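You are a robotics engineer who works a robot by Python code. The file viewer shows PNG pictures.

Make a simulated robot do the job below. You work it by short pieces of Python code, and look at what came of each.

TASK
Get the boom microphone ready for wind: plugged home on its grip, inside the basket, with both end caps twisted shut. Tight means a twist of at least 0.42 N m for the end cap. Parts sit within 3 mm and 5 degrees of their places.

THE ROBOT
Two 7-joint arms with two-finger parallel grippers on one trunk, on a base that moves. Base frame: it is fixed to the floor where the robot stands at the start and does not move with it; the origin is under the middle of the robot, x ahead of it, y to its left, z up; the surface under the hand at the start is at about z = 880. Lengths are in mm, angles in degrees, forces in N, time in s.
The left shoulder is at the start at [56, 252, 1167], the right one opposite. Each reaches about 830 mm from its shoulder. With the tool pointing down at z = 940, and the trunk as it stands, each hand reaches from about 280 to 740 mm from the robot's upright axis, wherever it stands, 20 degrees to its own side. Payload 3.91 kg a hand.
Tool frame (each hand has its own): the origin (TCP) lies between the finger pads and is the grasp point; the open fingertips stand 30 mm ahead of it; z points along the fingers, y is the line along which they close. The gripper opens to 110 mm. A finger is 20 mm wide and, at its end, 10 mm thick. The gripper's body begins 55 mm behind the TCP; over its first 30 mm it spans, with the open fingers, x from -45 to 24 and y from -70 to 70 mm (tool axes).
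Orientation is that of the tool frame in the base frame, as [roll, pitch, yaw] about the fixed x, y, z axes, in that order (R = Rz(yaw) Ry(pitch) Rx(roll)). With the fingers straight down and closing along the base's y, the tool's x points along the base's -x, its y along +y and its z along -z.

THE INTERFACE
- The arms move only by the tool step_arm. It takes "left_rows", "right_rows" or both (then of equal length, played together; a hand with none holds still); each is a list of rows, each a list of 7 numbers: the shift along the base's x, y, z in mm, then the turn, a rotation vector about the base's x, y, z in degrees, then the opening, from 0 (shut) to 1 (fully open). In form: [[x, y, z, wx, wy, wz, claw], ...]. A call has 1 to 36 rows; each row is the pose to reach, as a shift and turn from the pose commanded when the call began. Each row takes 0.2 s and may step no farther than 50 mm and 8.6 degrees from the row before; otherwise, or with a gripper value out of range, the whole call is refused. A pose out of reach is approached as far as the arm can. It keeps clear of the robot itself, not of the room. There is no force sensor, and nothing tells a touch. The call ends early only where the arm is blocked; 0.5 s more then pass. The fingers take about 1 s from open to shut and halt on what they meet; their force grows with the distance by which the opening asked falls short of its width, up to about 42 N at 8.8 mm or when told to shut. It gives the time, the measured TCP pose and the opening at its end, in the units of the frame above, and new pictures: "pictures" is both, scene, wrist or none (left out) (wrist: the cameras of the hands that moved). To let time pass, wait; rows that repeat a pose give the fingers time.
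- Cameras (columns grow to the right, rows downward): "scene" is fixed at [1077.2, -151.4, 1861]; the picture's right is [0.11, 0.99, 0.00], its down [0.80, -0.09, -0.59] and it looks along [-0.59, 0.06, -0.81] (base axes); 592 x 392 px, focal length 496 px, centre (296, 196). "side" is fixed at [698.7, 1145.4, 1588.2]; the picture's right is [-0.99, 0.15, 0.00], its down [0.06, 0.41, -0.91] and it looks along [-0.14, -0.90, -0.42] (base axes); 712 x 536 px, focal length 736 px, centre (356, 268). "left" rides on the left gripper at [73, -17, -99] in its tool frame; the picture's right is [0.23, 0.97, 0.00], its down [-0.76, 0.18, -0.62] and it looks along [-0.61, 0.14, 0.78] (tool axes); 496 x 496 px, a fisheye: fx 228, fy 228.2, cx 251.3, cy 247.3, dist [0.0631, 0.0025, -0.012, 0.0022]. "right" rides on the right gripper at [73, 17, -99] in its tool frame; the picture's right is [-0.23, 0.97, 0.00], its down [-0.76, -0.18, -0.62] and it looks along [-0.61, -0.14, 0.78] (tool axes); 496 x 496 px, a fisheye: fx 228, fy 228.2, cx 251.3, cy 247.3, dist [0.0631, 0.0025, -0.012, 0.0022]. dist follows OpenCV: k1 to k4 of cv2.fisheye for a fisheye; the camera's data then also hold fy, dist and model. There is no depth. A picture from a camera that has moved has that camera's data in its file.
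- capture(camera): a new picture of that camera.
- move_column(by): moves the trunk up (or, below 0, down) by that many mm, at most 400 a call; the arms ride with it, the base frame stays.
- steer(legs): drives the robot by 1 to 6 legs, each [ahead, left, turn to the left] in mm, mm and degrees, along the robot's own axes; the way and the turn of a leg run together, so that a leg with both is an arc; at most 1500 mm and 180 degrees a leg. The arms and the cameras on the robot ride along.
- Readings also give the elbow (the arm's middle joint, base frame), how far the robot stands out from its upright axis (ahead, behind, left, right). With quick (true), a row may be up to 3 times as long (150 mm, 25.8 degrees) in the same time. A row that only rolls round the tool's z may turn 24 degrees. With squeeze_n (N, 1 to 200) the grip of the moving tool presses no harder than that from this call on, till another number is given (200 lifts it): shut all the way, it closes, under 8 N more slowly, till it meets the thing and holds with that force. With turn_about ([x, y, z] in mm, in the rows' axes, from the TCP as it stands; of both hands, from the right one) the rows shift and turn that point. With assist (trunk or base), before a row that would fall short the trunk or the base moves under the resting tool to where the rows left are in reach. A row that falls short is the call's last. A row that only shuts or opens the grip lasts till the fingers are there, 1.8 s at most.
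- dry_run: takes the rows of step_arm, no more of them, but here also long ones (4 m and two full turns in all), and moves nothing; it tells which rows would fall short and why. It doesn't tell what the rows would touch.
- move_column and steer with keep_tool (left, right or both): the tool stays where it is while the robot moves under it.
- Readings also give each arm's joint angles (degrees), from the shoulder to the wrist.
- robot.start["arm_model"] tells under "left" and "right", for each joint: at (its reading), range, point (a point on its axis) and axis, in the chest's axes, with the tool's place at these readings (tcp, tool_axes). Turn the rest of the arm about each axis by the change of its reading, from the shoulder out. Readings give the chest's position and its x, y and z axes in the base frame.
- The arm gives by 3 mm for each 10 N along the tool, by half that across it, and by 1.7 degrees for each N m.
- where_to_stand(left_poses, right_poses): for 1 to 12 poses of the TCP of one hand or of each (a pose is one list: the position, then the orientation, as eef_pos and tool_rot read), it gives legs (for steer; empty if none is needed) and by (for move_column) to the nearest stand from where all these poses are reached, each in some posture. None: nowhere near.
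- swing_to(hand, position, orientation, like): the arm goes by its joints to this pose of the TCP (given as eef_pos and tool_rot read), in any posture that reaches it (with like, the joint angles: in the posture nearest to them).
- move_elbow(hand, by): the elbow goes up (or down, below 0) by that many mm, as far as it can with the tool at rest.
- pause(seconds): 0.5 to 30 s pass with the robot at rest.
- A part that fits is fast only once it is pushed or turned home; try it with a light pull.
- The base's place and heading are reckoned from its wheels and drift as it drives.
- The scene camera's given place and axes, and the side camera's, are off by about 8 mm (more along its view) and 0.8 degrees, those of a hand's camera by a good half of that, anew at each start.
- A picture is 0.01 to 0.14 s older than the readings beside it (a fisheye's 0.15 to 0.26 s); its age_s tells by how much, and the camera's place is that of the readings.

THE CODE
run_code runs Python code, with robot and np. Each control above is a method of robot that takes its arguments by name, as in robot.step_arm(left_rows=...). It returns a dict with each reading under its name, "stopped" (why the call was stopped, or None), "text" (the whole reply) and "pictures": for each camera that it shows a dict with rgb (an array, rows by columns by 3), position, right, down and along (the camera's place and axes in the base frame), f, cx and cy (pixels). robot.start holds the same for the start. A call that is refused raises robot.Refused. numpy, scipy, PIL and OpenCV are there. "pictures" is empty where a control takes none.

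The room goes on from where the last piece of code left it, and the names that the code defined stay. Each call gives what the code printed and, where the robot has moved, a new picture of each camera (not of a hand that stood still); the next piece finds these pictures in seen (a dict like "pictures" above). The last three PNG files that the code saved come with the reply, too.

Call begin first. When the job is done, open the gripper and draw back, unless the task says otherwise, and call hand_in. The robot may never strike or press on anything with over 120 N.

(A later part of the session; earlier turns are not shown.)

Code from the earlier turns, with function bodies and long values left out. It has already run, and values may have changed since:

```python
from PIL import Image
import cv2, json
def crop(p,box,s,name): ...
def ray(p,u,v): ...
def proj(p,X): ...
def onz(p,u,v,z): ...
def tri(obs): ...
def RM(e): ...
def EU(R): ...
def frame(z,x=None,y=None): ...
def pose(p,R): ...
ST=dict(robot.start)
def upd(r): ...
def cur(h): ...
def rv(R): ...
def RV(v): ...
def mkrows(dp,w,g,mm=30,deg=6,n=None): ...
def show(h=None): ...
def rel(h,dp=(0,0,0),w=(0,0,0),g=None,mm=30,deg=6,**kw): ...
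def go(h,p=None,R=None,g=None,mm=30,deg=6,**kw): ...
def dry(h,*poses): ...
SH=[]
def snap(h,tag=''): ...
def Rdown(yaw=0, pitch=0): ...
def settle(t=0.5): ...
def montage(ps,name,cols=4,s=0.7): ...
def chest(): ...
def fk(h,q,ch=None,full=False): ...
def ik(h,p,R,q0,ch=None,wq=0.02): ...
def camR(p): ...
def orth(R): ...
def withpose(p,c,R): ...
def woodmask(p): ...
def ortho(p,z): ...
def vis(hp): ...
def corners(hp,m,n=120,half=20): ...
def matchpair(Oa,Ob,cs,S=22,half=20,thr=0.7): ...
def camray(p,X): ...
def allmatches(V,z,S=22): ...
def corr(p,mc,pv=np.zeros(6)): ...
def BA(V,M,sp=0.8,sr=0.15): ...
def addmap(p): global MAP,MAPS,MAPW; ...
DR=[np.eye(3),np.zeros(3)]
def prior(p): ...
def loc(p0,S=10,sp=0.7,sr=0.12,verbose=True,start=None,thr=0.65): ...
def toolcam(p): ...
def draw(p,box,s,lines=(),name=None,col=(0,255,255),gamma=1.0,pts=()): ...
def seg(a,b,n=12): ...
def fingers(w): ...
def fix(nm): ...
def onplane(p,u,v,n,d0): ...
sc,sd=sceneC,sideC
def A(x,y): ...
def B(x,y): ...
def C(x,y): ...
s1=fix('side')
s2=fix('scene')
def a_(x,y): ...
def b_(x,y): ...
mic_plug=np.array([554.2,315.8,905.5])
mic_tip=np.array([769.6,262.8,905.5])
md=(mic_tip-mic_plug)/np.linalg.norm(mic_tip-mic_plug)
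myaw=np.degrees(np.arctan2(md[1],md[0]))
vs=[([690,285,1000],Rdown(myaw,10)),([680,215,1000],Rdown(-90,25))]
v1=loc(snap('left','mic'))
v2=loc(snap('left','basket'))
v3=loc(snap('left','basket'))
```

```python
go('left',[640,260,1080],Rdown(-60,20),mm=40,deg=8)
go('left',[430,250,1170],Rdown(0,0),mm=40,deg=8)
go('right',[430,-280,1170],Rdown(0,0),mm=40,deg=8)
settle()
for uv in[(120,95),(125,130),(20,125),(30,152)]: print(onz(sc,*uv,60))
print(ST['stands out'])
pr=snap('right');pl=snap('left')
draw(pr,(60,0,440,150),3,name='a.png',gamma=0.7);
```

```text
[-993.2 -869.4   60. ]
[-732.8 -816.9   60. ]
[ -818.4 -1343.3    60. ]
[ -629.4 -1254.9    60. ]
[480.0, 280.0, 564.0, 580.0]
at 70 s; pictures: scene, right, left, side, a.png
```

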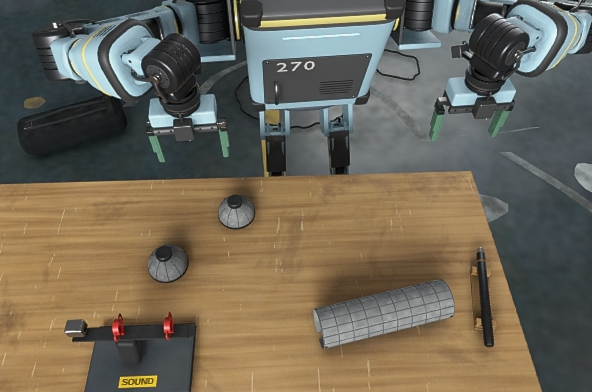

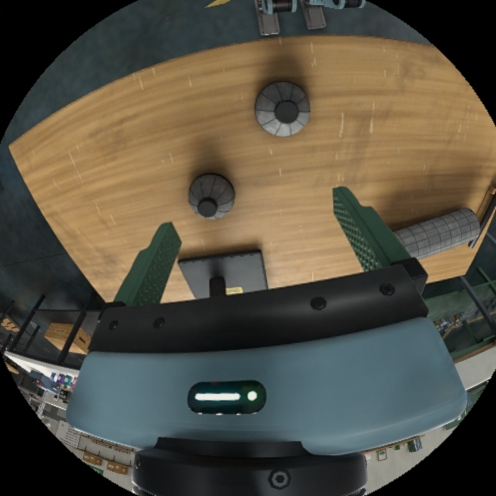

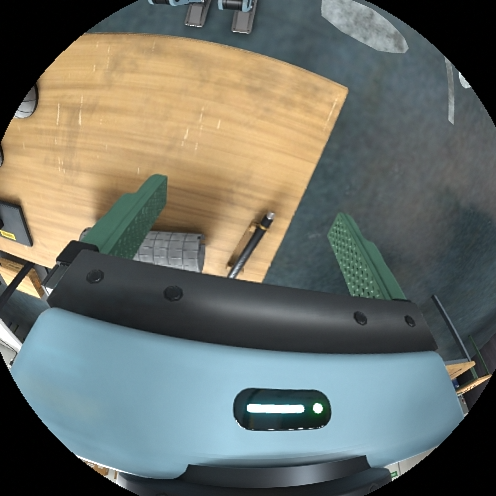

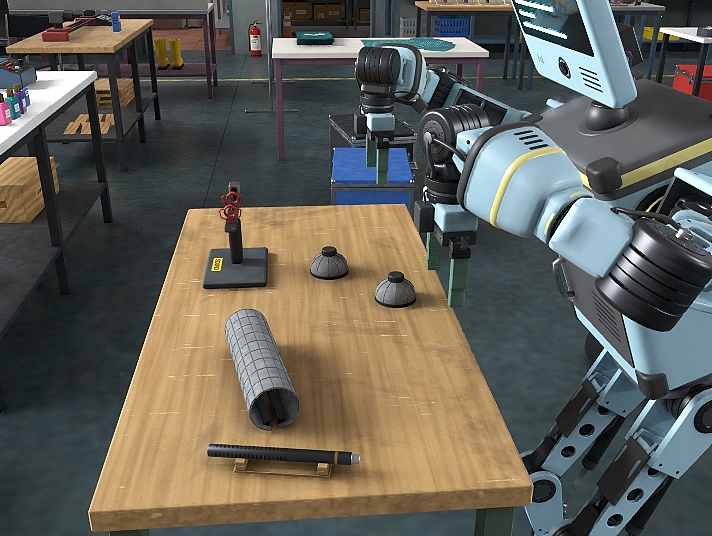

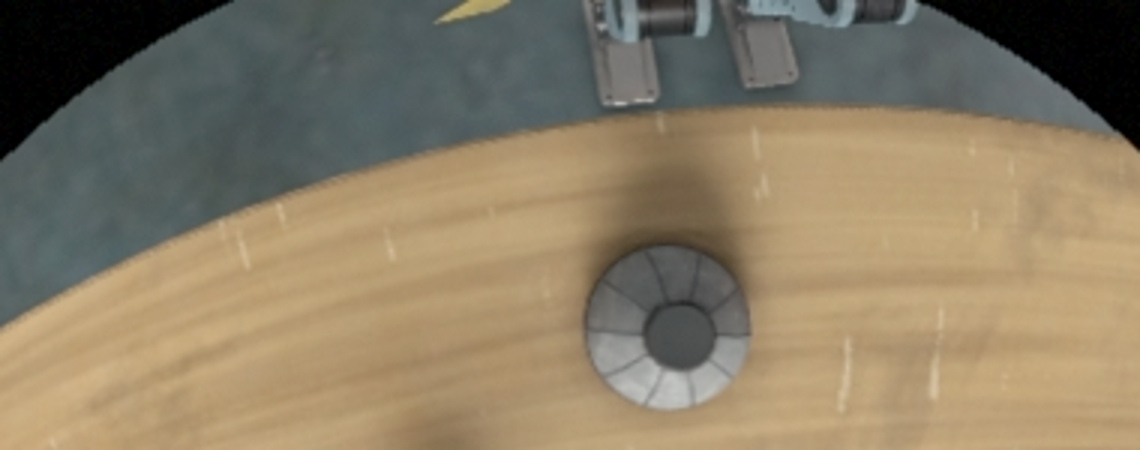

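```python
r=upd(robot.steer(legs=[[150,-300,0]]));print(ST['robot x, y, heading'],ST['chest position']);settle();show()
def redrift(hands=('left','right'),S=25):
    W=[];Rd_=[];Rs=[]
    for h in hands:
        p=snap(h,'drift');pp=prior(p);q=loc(p,S=S,sp=8,sr=0.8)
        if q['n']<8: continue
        dR=camR(q)@camR(pp).T; Rs.append(np.radians(rv(dR)[2])); W.append(q['position']); Rd_.append(DR[0].T@(pp['position']-DR[1]))
    ang=np.mean(Rs); DR[0]=RV([0,0,np.degrees(ang)])@DR[0]
    t=np.mean([w-DR[0]@r for w,r in zip(W,Rd_)],0); t[2]=0; DR[1]=t
    print('DR',np.round(rv(DR[0]),2).tolist(),DR[1],'at stand',DR[0]@np.array([730,-350,0])+DR[1]-np.array([730,-350,0]))
redrift()
```

```text
[146.1, -301.7, -0.5] [177.0, -301.3, 1193.5]
left [ 577.5  -55.4 1169.2] [-180.     0.2  179.7] w 110.0 q [ 129.3   51.6  -81.5  110.3  108.7 -106.7   62.3] elb [ 418.5  187.6 1264.1]
right [ 573.8 -584.  1169.3] [180.    0.  179.8] w 109.9 q [ 130.9   55.8  -83.5  109.8  108.5 -107.    57.1] elb [ 390.7 -812.7 1261.2]
loc 25 left n 176 d [-0.7  3.2 -1.3 -0.  -0.   0.2] med 0.06
loc 26 right n 69 d [ 1.6  3.9 -1.2  0.  -0.1  0.3] med 0.07
DR [0.0, 0.0, 0.27] [-1.   1.1  0. ] at stand [0.6 4.6 0. ]
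at 74 s; pictures: scene, right, left, side
```

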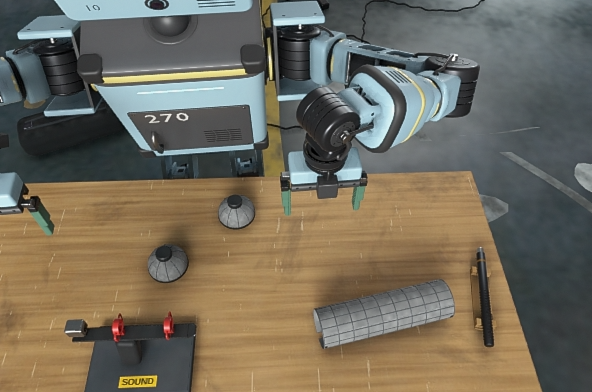

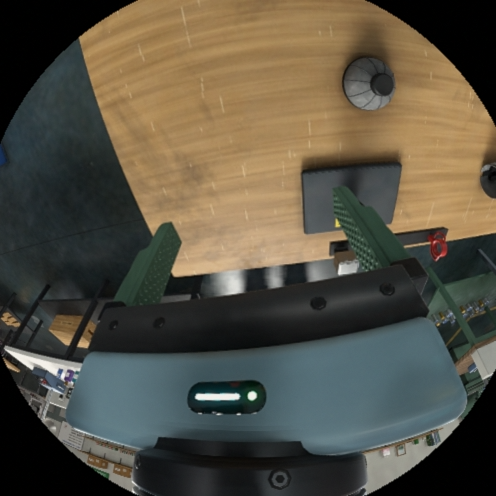

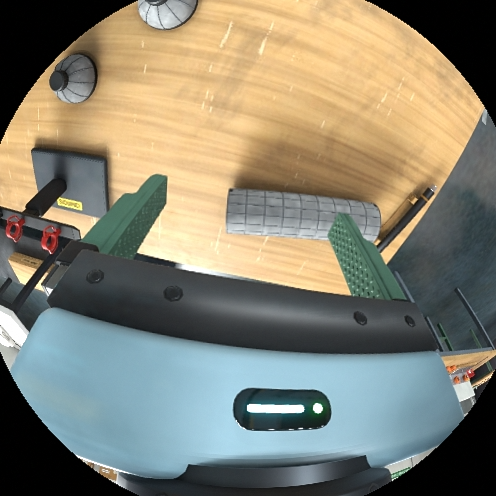

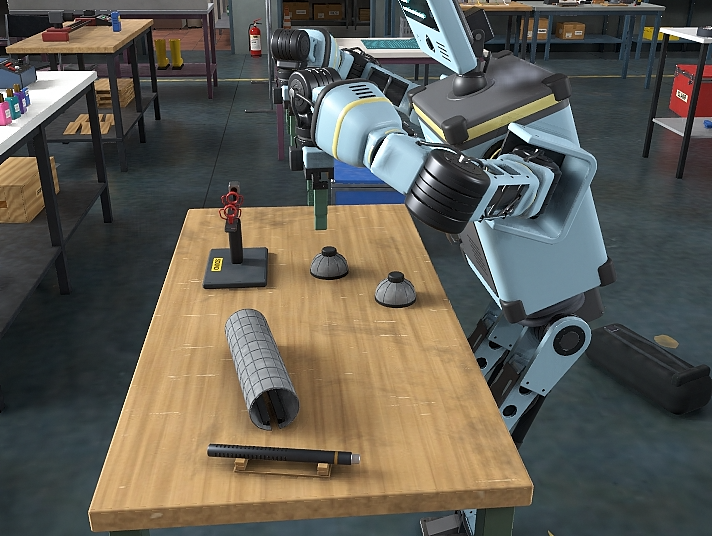

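```python
def W2R(p,R): return (None if p is None else DR[0].T@(np.array(p,float)-DR[1])),(None if R is None else DR[0].T@R)
def gow(h,p=None,R=None,**kw): return go(h,*W2R(p,R),**kw)
def curw(h):
    p,R=cur(h); return DR[0]@p+DR[1],DR[0]@R
def dryw(h,*ps): return dry(h,*[W2R(*a) for a in ps])
def look(h,tag='',**kw):
    settle(); return loc(snap(h,tag),**kw)
print(dryw('left',([700,-180,1130],Rdown(-93,45)),([735,-230,1080],Rdown(-93,60)),([731,-300,1078],Rdown(-93,60))))
print(dryw('right',([620,-480,1130],Rdown(0,45)),([650,-420,1080],Rdown(0,55))))
```

```text
every row is in reach
every row is in reach
at 74 s; pictures: scene, side
```

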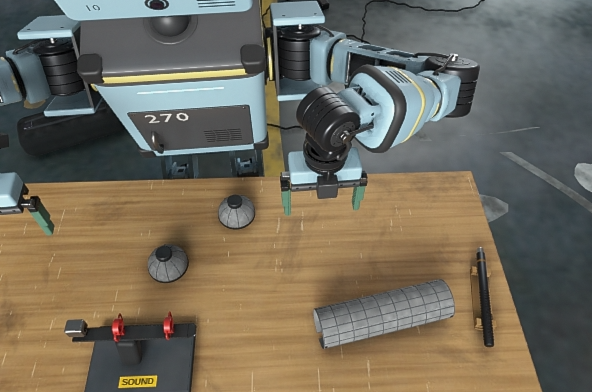

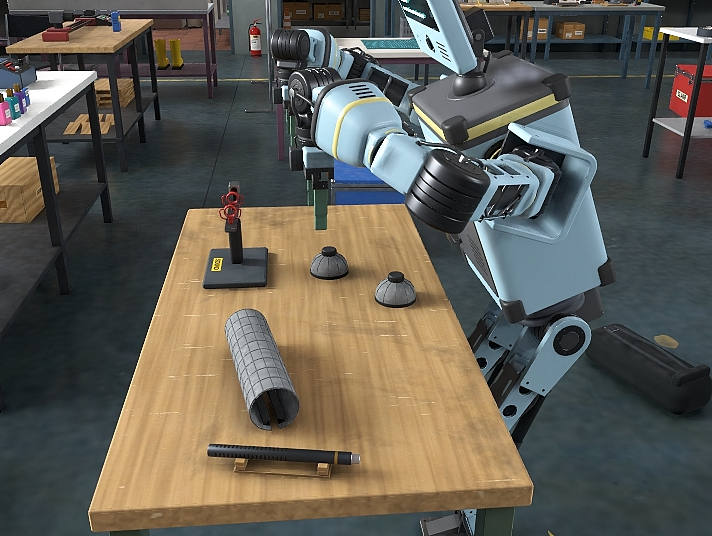

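```python
gow('left',[700,-180,1130],Rdown(-93,45),mm=40,deg=8);gow('left',[735,-230,1080],Rdown(-93,60))
gow('right',[620,-480,1130],Rdown(0,45),mm=40,deg=8);gow('right',[650,-420,1080],Rdown(0,55))
l1=look('left','stand');r1=look('right','stand');show()
def virt(p,center,up=(0,0,1),size=(1000,800),f=1200,name=None,lines=(),gamma=0.7,pts=()):
    # re-render as an upright pinhole view aimed at a point
    c=np.array(p['position']);a=np.array(center,float)-c;a/=np.linalg.norm(a)
    r=np.cross(a,np.array(up,float));r/=np.linalg.norm(r);d=np.cross(a,r)
    v=dict(position=c,right=r,down=d,along=a,f=f,cx=(size[0]-1)/2,cy=(size[1]-1)/2)
    uu,vv=np.meshgrid(np.arange(size[0]),np.arange(size[1]))
    X=c+100*(a+((uu.ravel()-v['cx'])/f)[:,None]*r+((vv.ravel()-v['cy'])/f)[:,None]*d)
    uv=proj(p,X).astype(np.float32)
    v['rgb']=cv2.remap(p['rgb'],uv[:,0].reshape(uu.shape),uv[:,1].reshape(uu.shape),cv2.INTER_CUBIC)
    v['im']=draw(v,(0,0,size[0],size[1]),1,lines,name,gamma=gamma,pts=pts)
    return v
va=virt(l1,[730,-330,1035],f=1500,name='a.png');vb=virt(r1,[726,-400,1020],size=(1300,800),f=950,name='b.png')
```

```text
loc 27 left n 3 d [0. 0. 0. 0. 0. 0.] med 0
loc 28 right n 2 d [0. 0. 0. 0. 0. 0.] med 0
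left [ 734.6 -232.8 1079.9] [179.7  60.2  86.8] w 110.0 q [ 94.4  30.7 -61.7  74.4 119.8 -68.7 -58.7] elb [ 492.1   95.5 1110.6]
right [ 650.8 -424.  1078.9] [179.9  54.6 179.7] w 109.9 q [118.8  36.7 -96.9 129.5  38.3 -88.4  95.9] elb [ 478.8 -730.8 1219.4]
at 82 s; pictures: scene, right, left, side, a.png, b.png
```

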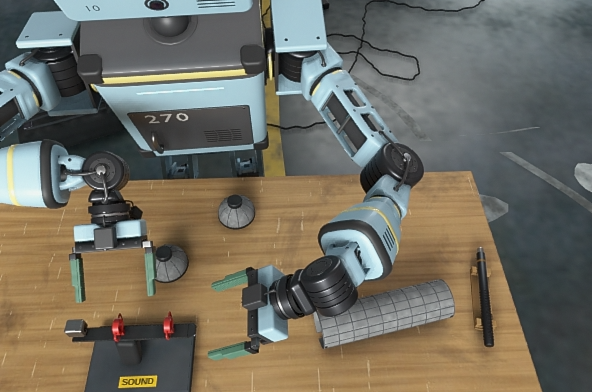

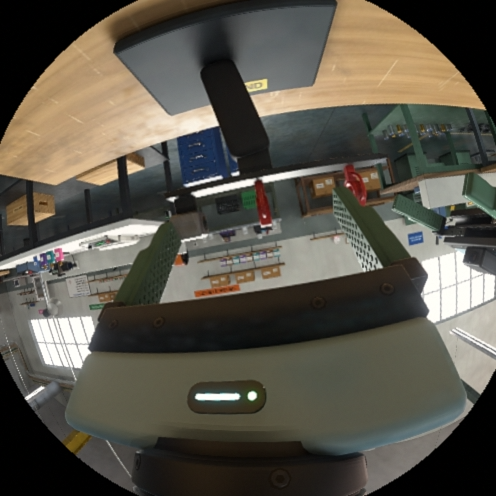

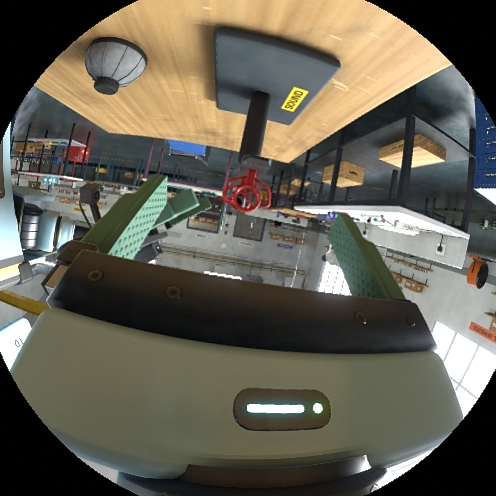

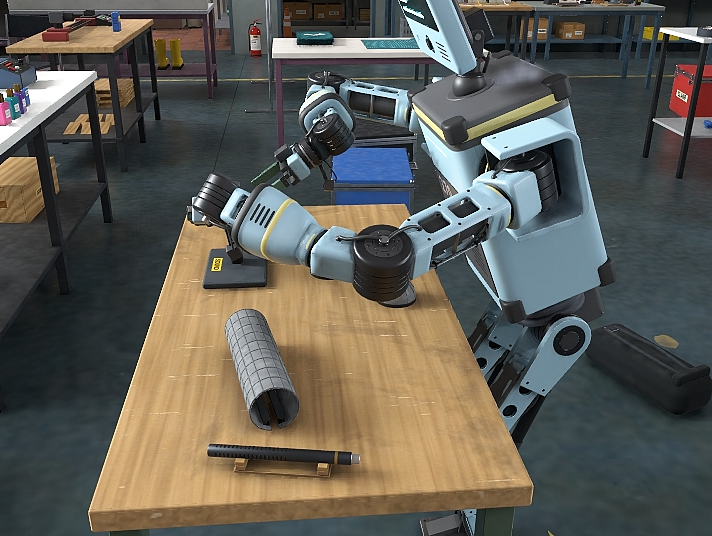

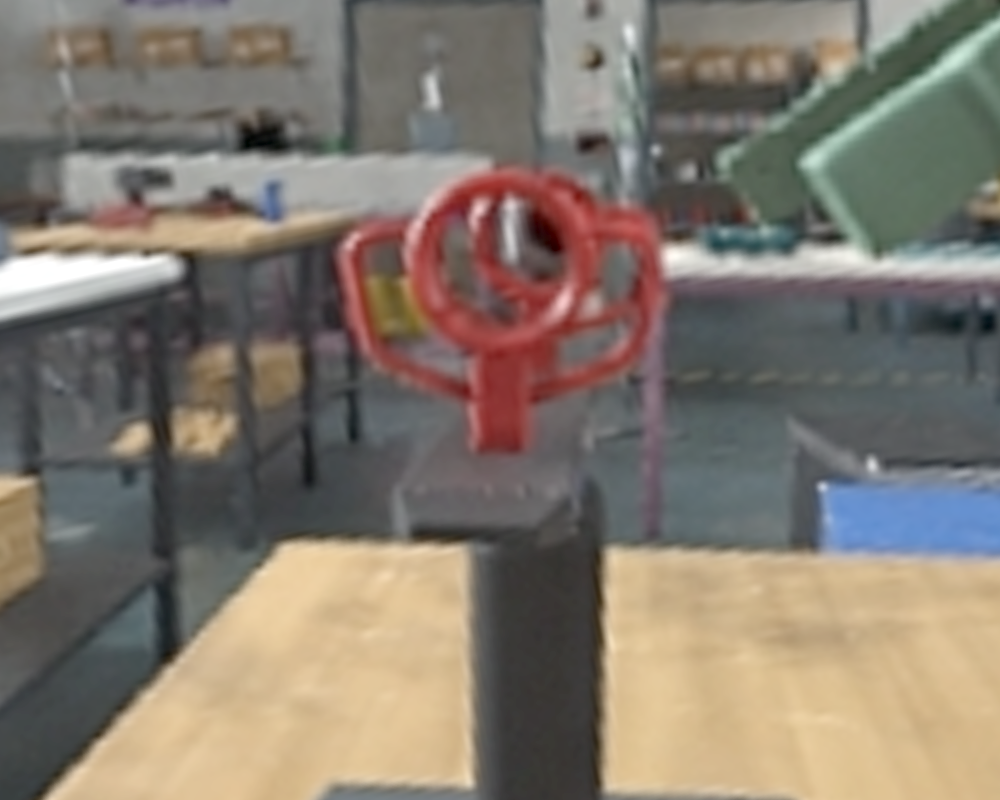

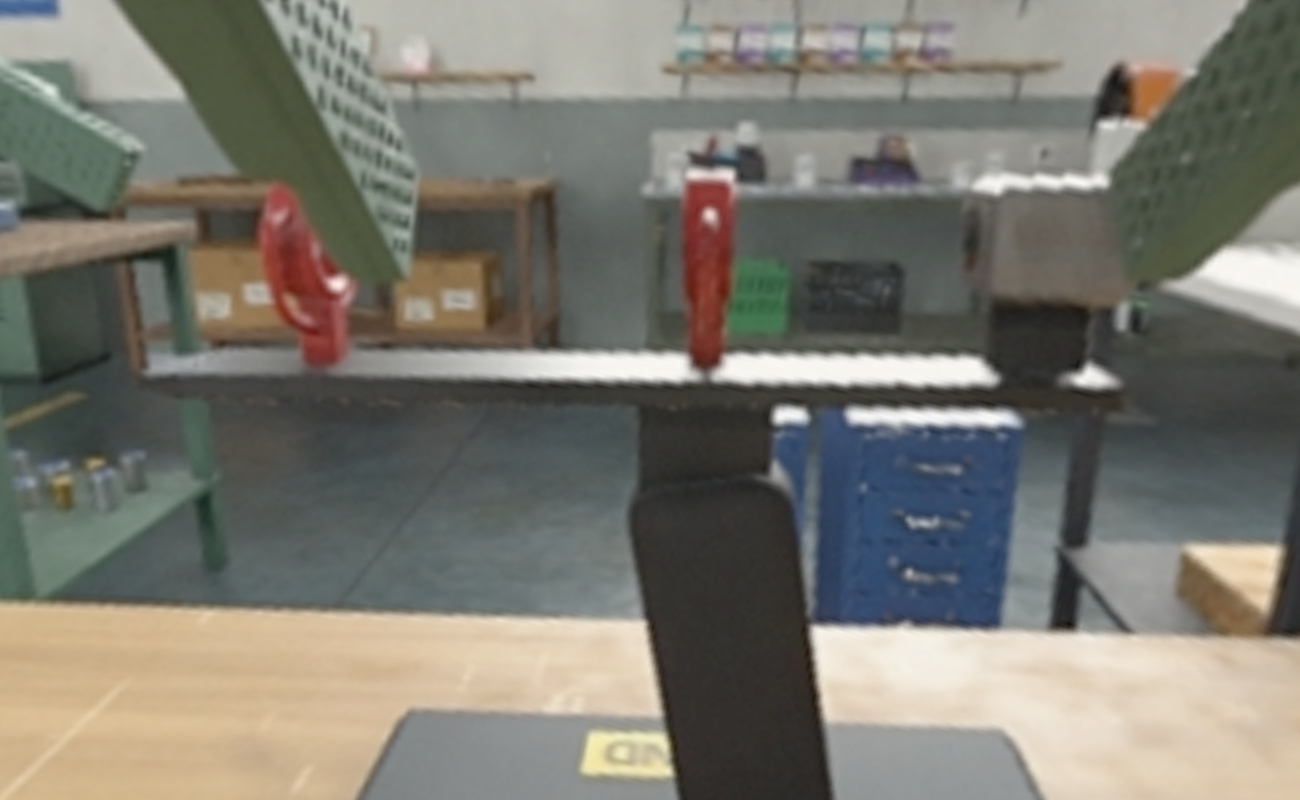

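```python
gow('right',[620,-520,1150],Rdown(30,30),mm=40,deg=8)
gow('left',[716,-300,1078],Rdown(-93,60),mm=20)
l2=look('left','stand')
gow('left',[716,-280,1060],Rdown(-93,70),mm=20)
l3=look('left','stand')
gow('left',[720,-180,1120],Rdown(-93,45));gow('left',[640,-20,1150],Rdown(-60,10),mm=40,deg=8)
vsr=[([722,-520,1150],Rdown(87,10)),([743,-420,1085],Rdown(87,0)),([748,-330,1085],Rdown(87,0)),([750,-260,1085],Rdown(87,0))]
print(dryw('right',*vsr))
va=virt(l2,[730,-330,1035],f=1400,name='a.png');vb=virt(l3,[730,-330,1035],f=1400,name='b.png')
```

```text
loc 29 left n 12 d [-1.1  0.8 -0.3  0.1  0.1 -0.1] med 0.13
loc 30 left n 2 d [0. 0. 0. 0. 0. 0.] med 0
every row is in reach
at 90 s; pictures: scene, right, left, side, a.png, b.png
```

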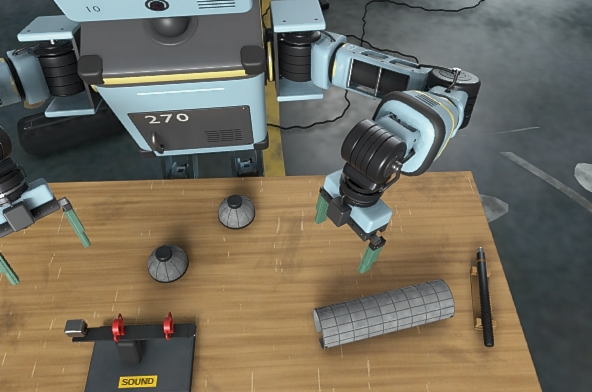

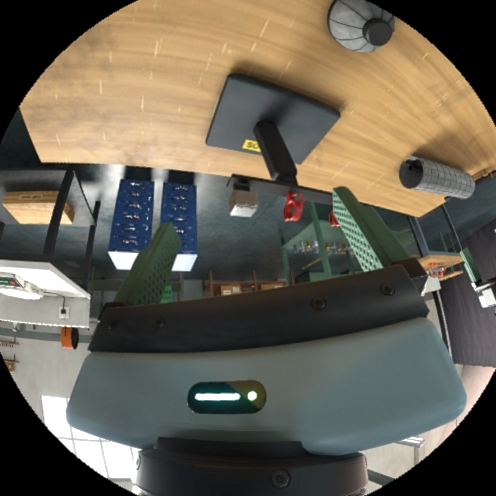

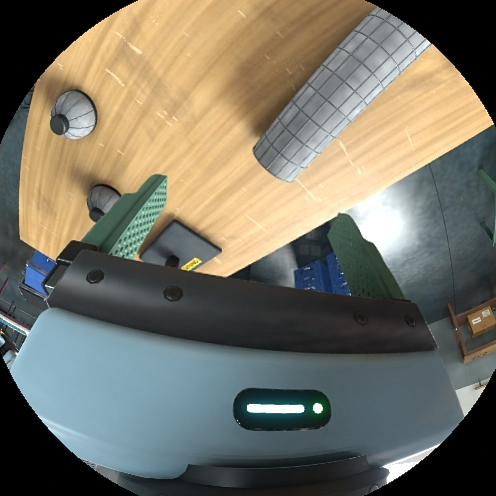

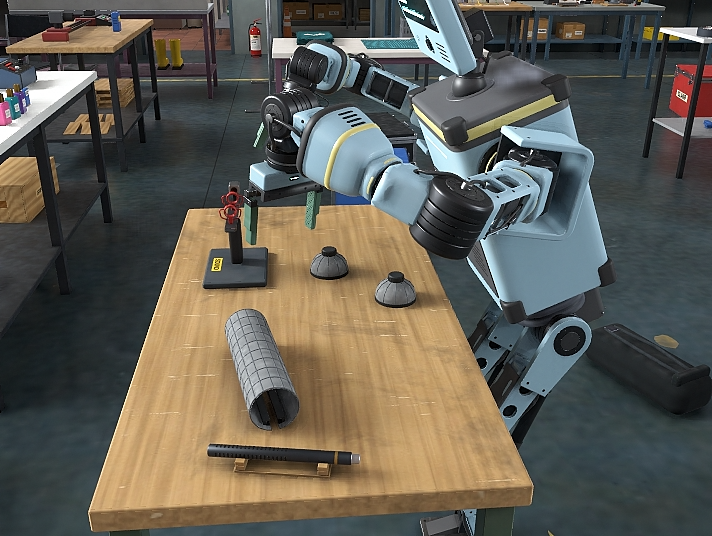

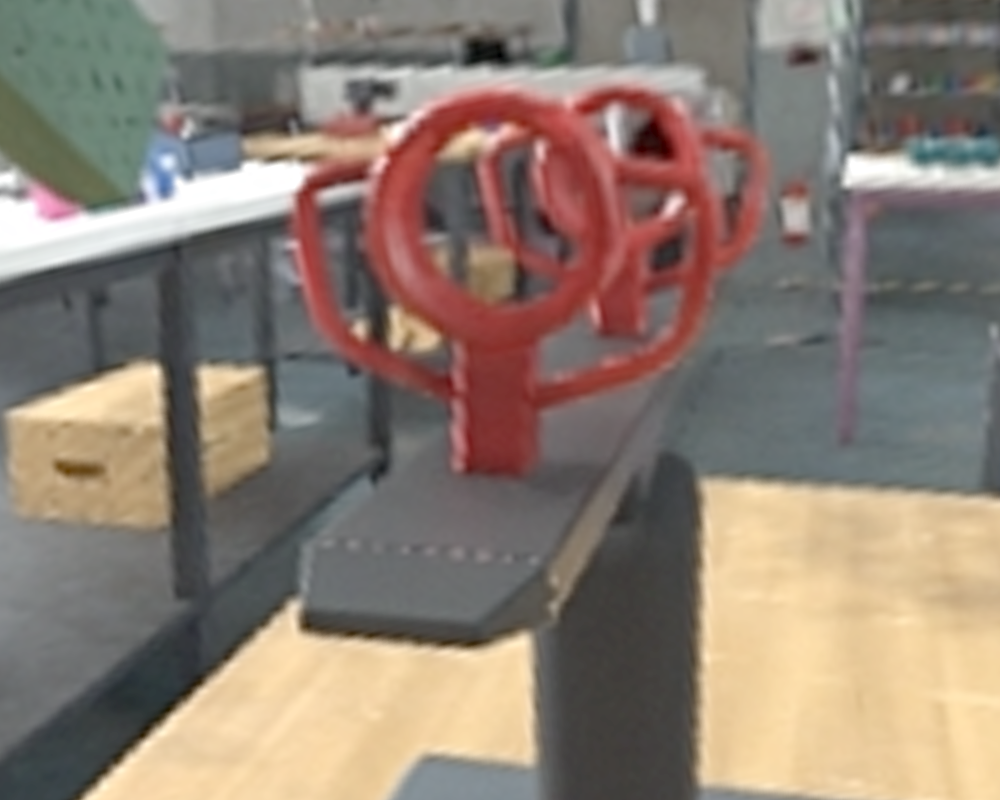

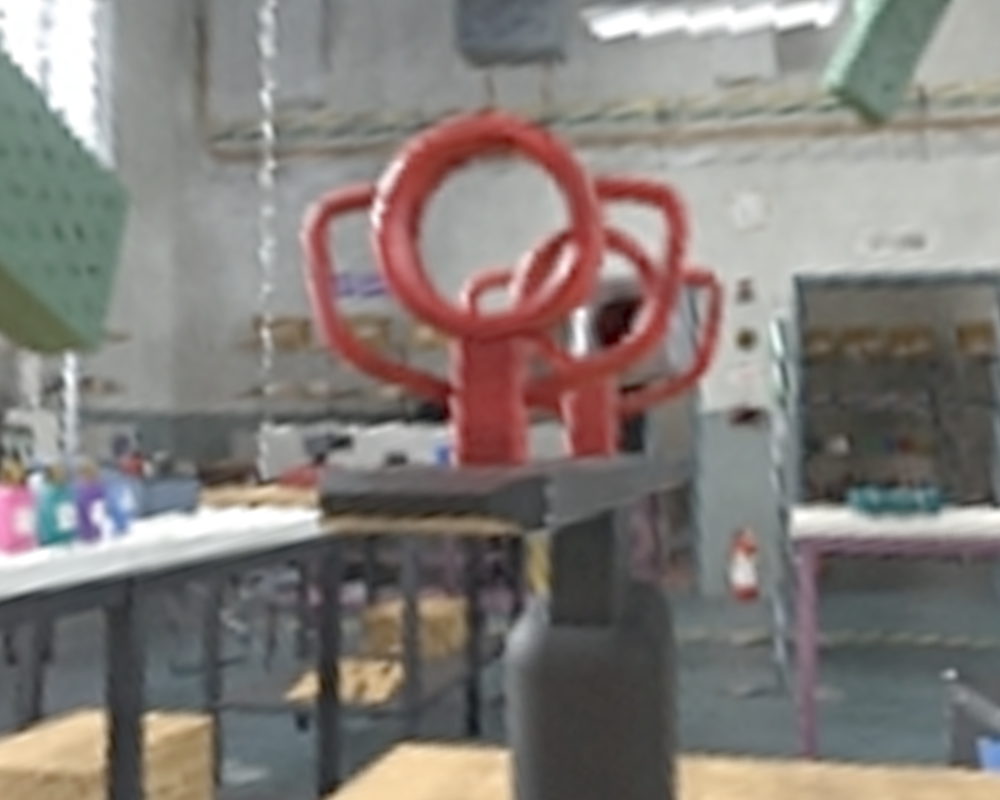

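```python
vsr=[([722,-520,1150],Rdown(87,10)),([743,-420,1108],Rdown(87,0)),([748,-330,1108],Rdown(87,0)),([750,-250,1108],Rdown(87,0))]
tops=[]
for a in vsr:
    r=gow('right',*a,mm=35,deg=8)
    if r['stopped']: break
    q=look('right','stand');tops.append(q)
    if q['n']>15: addmap(q)
virt(tops[1],[722,-460,1045],up=(-1,0,0),size=(1300,600),f=1000,name='a.png');
virt(tops[2],[725,-400,1045],up=(-1,0,0),size=(1300,600),f=1000,name='b.png');
virt(tops[3],[730,-320,1045],up=(-1,0,0),size=(1300,600),f=1000,name='c.png');
```

```text
loc 31 right n 77 d [-0.5  1.  -0.5  0.2 -0.1 -0.1] med 0.1
loc 32 right n 103 d [-0.4  1.4  1.   0.2 -0.2 -0.1] med 0.07
loc 33 right n 93 d [-1.7  1.2  0.6  0.  -0.2 -0.1] med 0.13
loc 34 right n 118 d [-1.3  1.2  1.2 -0.  -0.1 -0. ] med 0.13
at 98 s; pictures: scene, right, side, a.png, b.png, c.png
```

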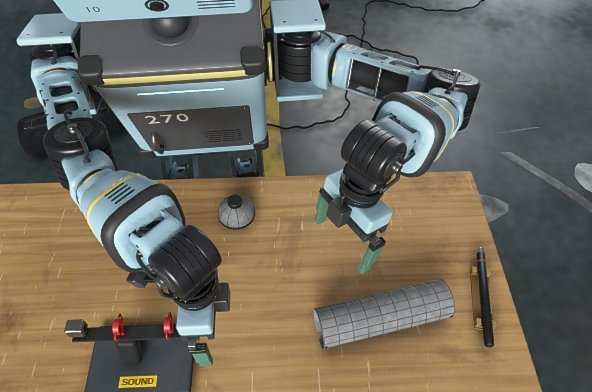

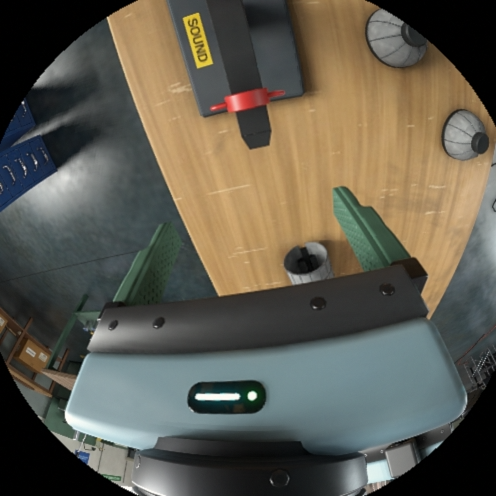

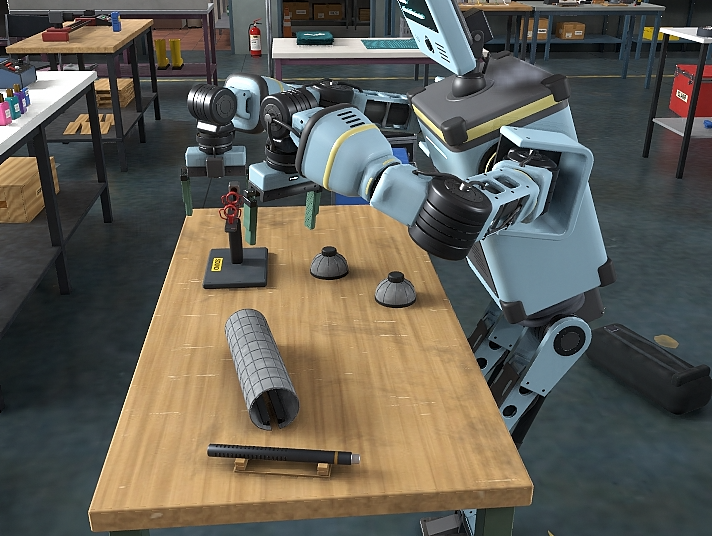

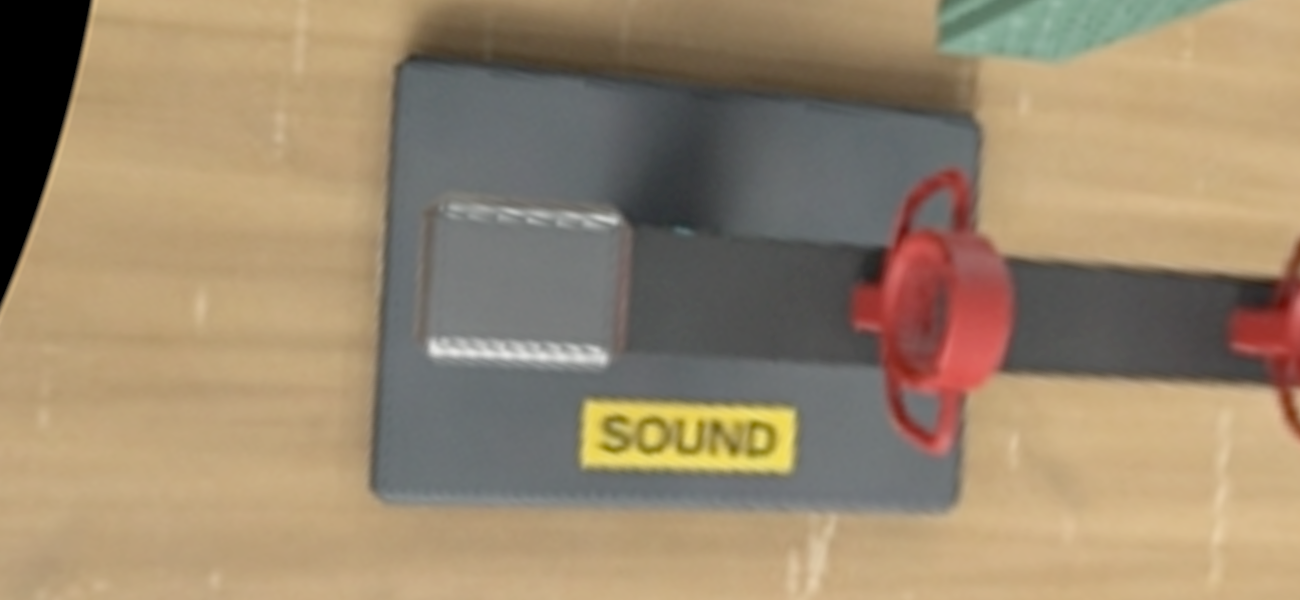

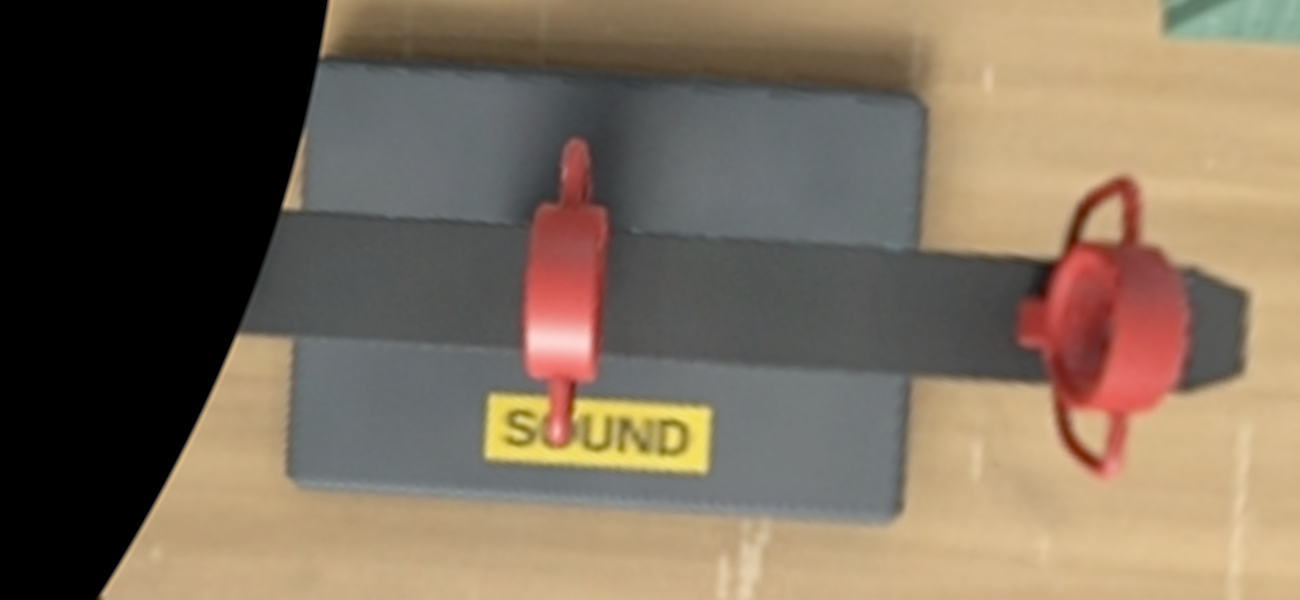

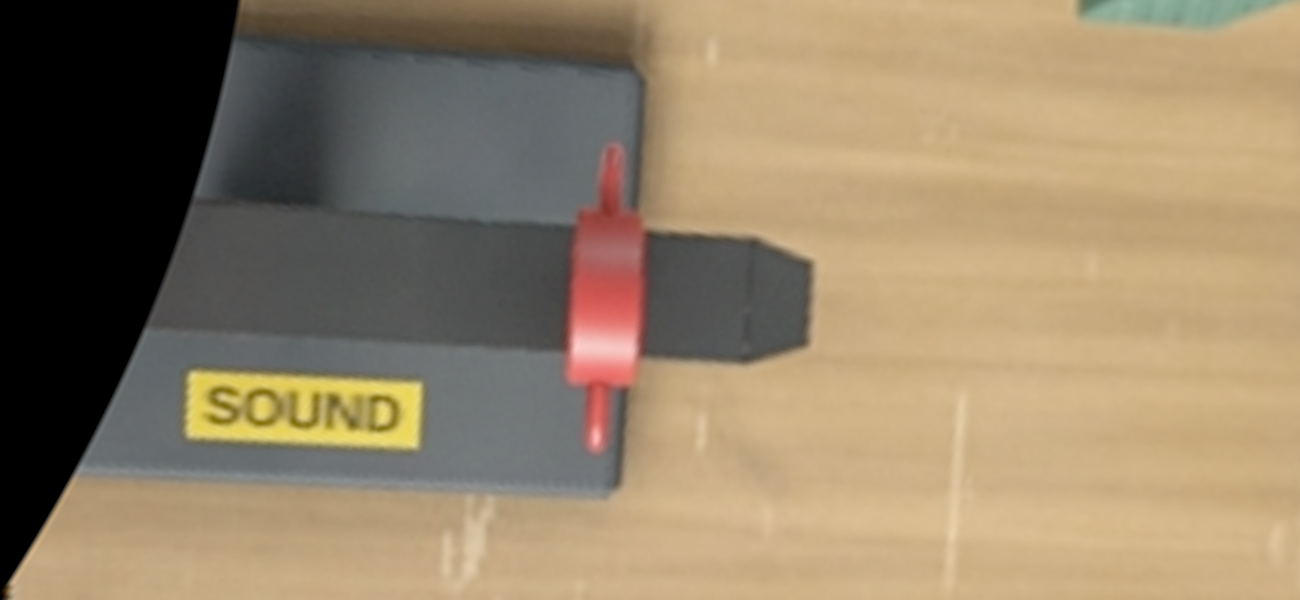

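```python
l1,r1,l2,l3=[loc(SH[i]) for i in(27,28,29,30)]
ta=virt(tops[1],[722,-460,1045],up=(-1,0,0),size=(1300,600),f=1000)
tb=virt(tops[2],[725,-400,1045],up=(-1,0,0),size=(1300,600),f=1000)
tc=virt(tops[3],[730,-320,1045],up=(-1,0,0),size=(1300,600),f=1000)
def oldv(i,**k):
    p=prior(SH[i]); q=loc(SH[i],verbose=False)
    return p,q
def revirt(p_old,p_new,*a,**k):
    v=virt(p_old,*a,**k); dR=camR(p_new)@camR(p_old).T
    return withpose(v,p_new['position'],dR@camR(v))
fa=virt(l2,[730,-330,1035],f=1400,name='a.png');fb=virt(l3,[730,-330,1035],f=1400)
sb=virt(r1,[726,-400,1020],size=(1300,800),f=950,name='b.png')
print('near ring',tri([(tc,606,298),(fa,494,217),(fb,490,226)]))
print('tip L',tri([(tc,811,263),(tb,1249,294),(fa,484,628)]),'tip R',tri([(tc,808,346),(tb,1244,370),(fa,301,617)]))
print('sh L',tri([(tc,753,238),(fa,548,562)]),'sh R',tri([(tc,744,363),(fa,306,541)]))
for nm,v,uv,z in(('far ring',tb,(566,292),1055.5),('near ring',tc,(606,298),1055.5),('sock f',ta,(625,288),1068),('sock b',ta,(424,280),1068)):
    print(nm,onz(v,*uv,z))
```

```text
loc 27 left n 19 d [ 0.2  2.   1.3  0.1 -0.1 -0. ] med 0.1
loc 28 right n 30 d [-1.5 -0.2  0.6  0.1 -0.  -0.1] med 0.07
loc 29 left n 16 d [-0.6  1.4  0.6  0.1 -0.1 -0.2] med 0.09
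loc 30 left n 4 d [-0.4  0.5  0.6 -0.  -0.1 -0.1] med 0.26
near ring (array([ 730.1, -327.4, 1055.6]), [0.7, 0.1, 0.7])
tip L (array([ 724.1, -287.9, 1025.6]), [0.2, 0.3, 0.1]) tip R (array([ 739.4, -288.3, 1025.2]), [0.3, 0.8, 0.6])
sh L (array([ 719.8, -299.4, 1027.5]), [0.5, 0.5]) sh R (array([ 743. , -300.9, 1027.5]), [0.5, 0.5])
far ring [ 723.7 -413.1 1055.5]
near ring [ 729.4 -327.6 1055.5]
sock f [ 719.9 -468.4 1068. ]
sock b [ 718.7 -496.5 1068. ]
at 98 s; pictures: a.png, b.png
```

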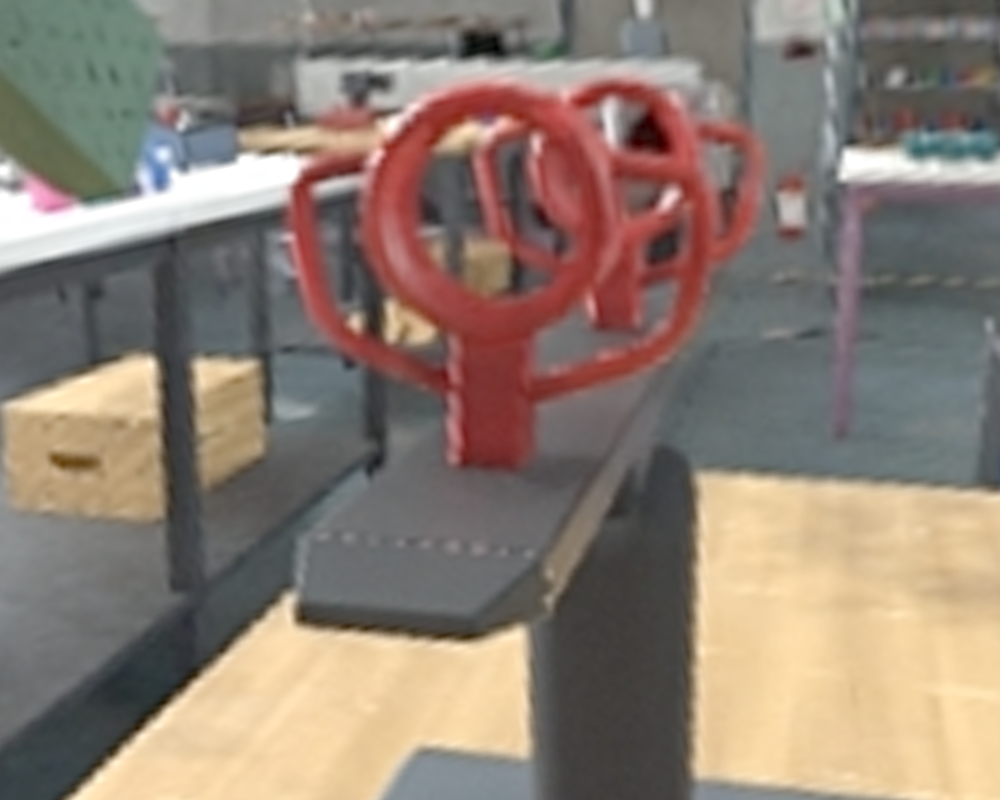

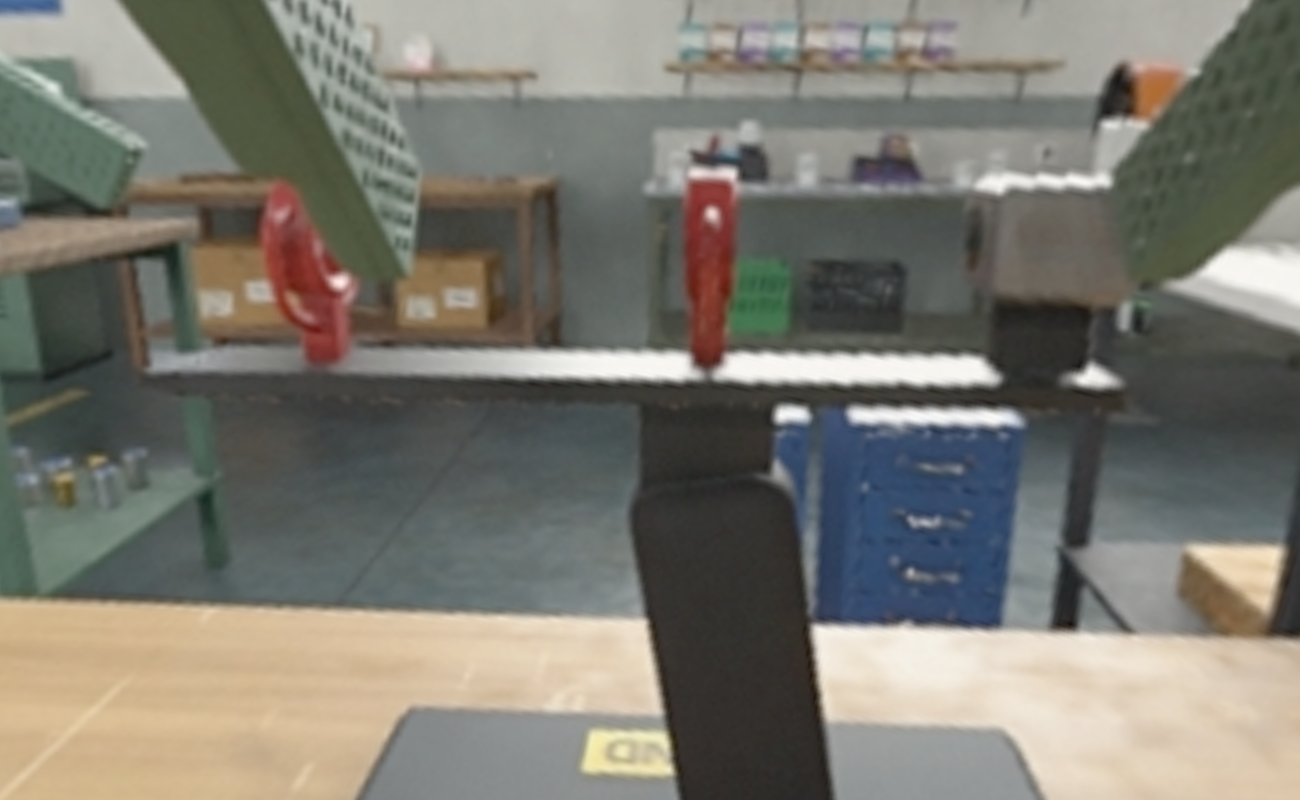

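```python
def mkframe(o,yaw):
    a=np.array([np.sin(np.radians(yaw)),np.cos(np.radians(yaw)),0]);return np.array(o,float),np.stack([np.cross(a,[0,0,1]),a,[0,0,1]],1)
SF=mkframe([729.6,-327.7,1056.2],3.8)
def T(F,X): return np.array(X,float)@F[1].T+F[0]
def Ti(F,X): return (np.array(X,float)-F[0])@F[1]
def circ(s,r,z=0,x=0,n=48):
    t=np.linspace(0,2*np.pi,n+1);return np.stack([x+r*np.cos(t),np.full(n+1,s),z+r*np.sin(t)],1)
def poly(*p): return np.vstack([seg(p[i],p[i+1]) for i in range(len(p)-1)])
def standmodel(zt=-27,zb=-33,w=12):
    L=[]
    for s in(0,-85.6): L+=[circ(s+5,14.3),circ(s-5,14.3),circ(s-3,11)]
    for z,zz in((zt,zt-2),(zb,zb+2)): L.append(poly([-w,-172,z],[-w,27.5,z],[-8,39.5,zz],[8,39.5,zz],[w,27.5,z],[w,-172,z],[-w,-172,z]))
    L.append(poly([-w,27.5,zt],[w,27.5,zt]))
    L.append(circ(-141,8));L.append(poly([-12,-141,12],[12,-141,12],[12,-141,-12],[-12,-141,-12],[-12,-141,12],[-12,-170,12],[12,-170,12],[12,-141,12]))
    return L
SM=[T(SF,l) for l in standmodel()]
a=virt(l2,[730,-330,1040],f=1500,size=(700,700),lines=SM)['im'];b=virt(l3,[730,-330,1040],f=1500,size=(700,700),lines=SM)['im']
Image.fromarray(np.hstack([a,b])).save('a.png')
sb=virt(r1,[726,-400,1030],size=(1400,500),f=1100,name='b.png',lines=SM)
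ims=[virt(p,c,up=(-1,0,0),size=(1300,400),f=1000,lines=SM)['im'] for p,c in((tops[1],[722,-460,1045]),(tops[2],[725,-400,1045]),(tops[3],[730,-320,1045]))]
Image.fromarray(np.vstack(ims)).save('c.png')
```

```text
at 98 s; pictures: a.png, b.png, c.png
```

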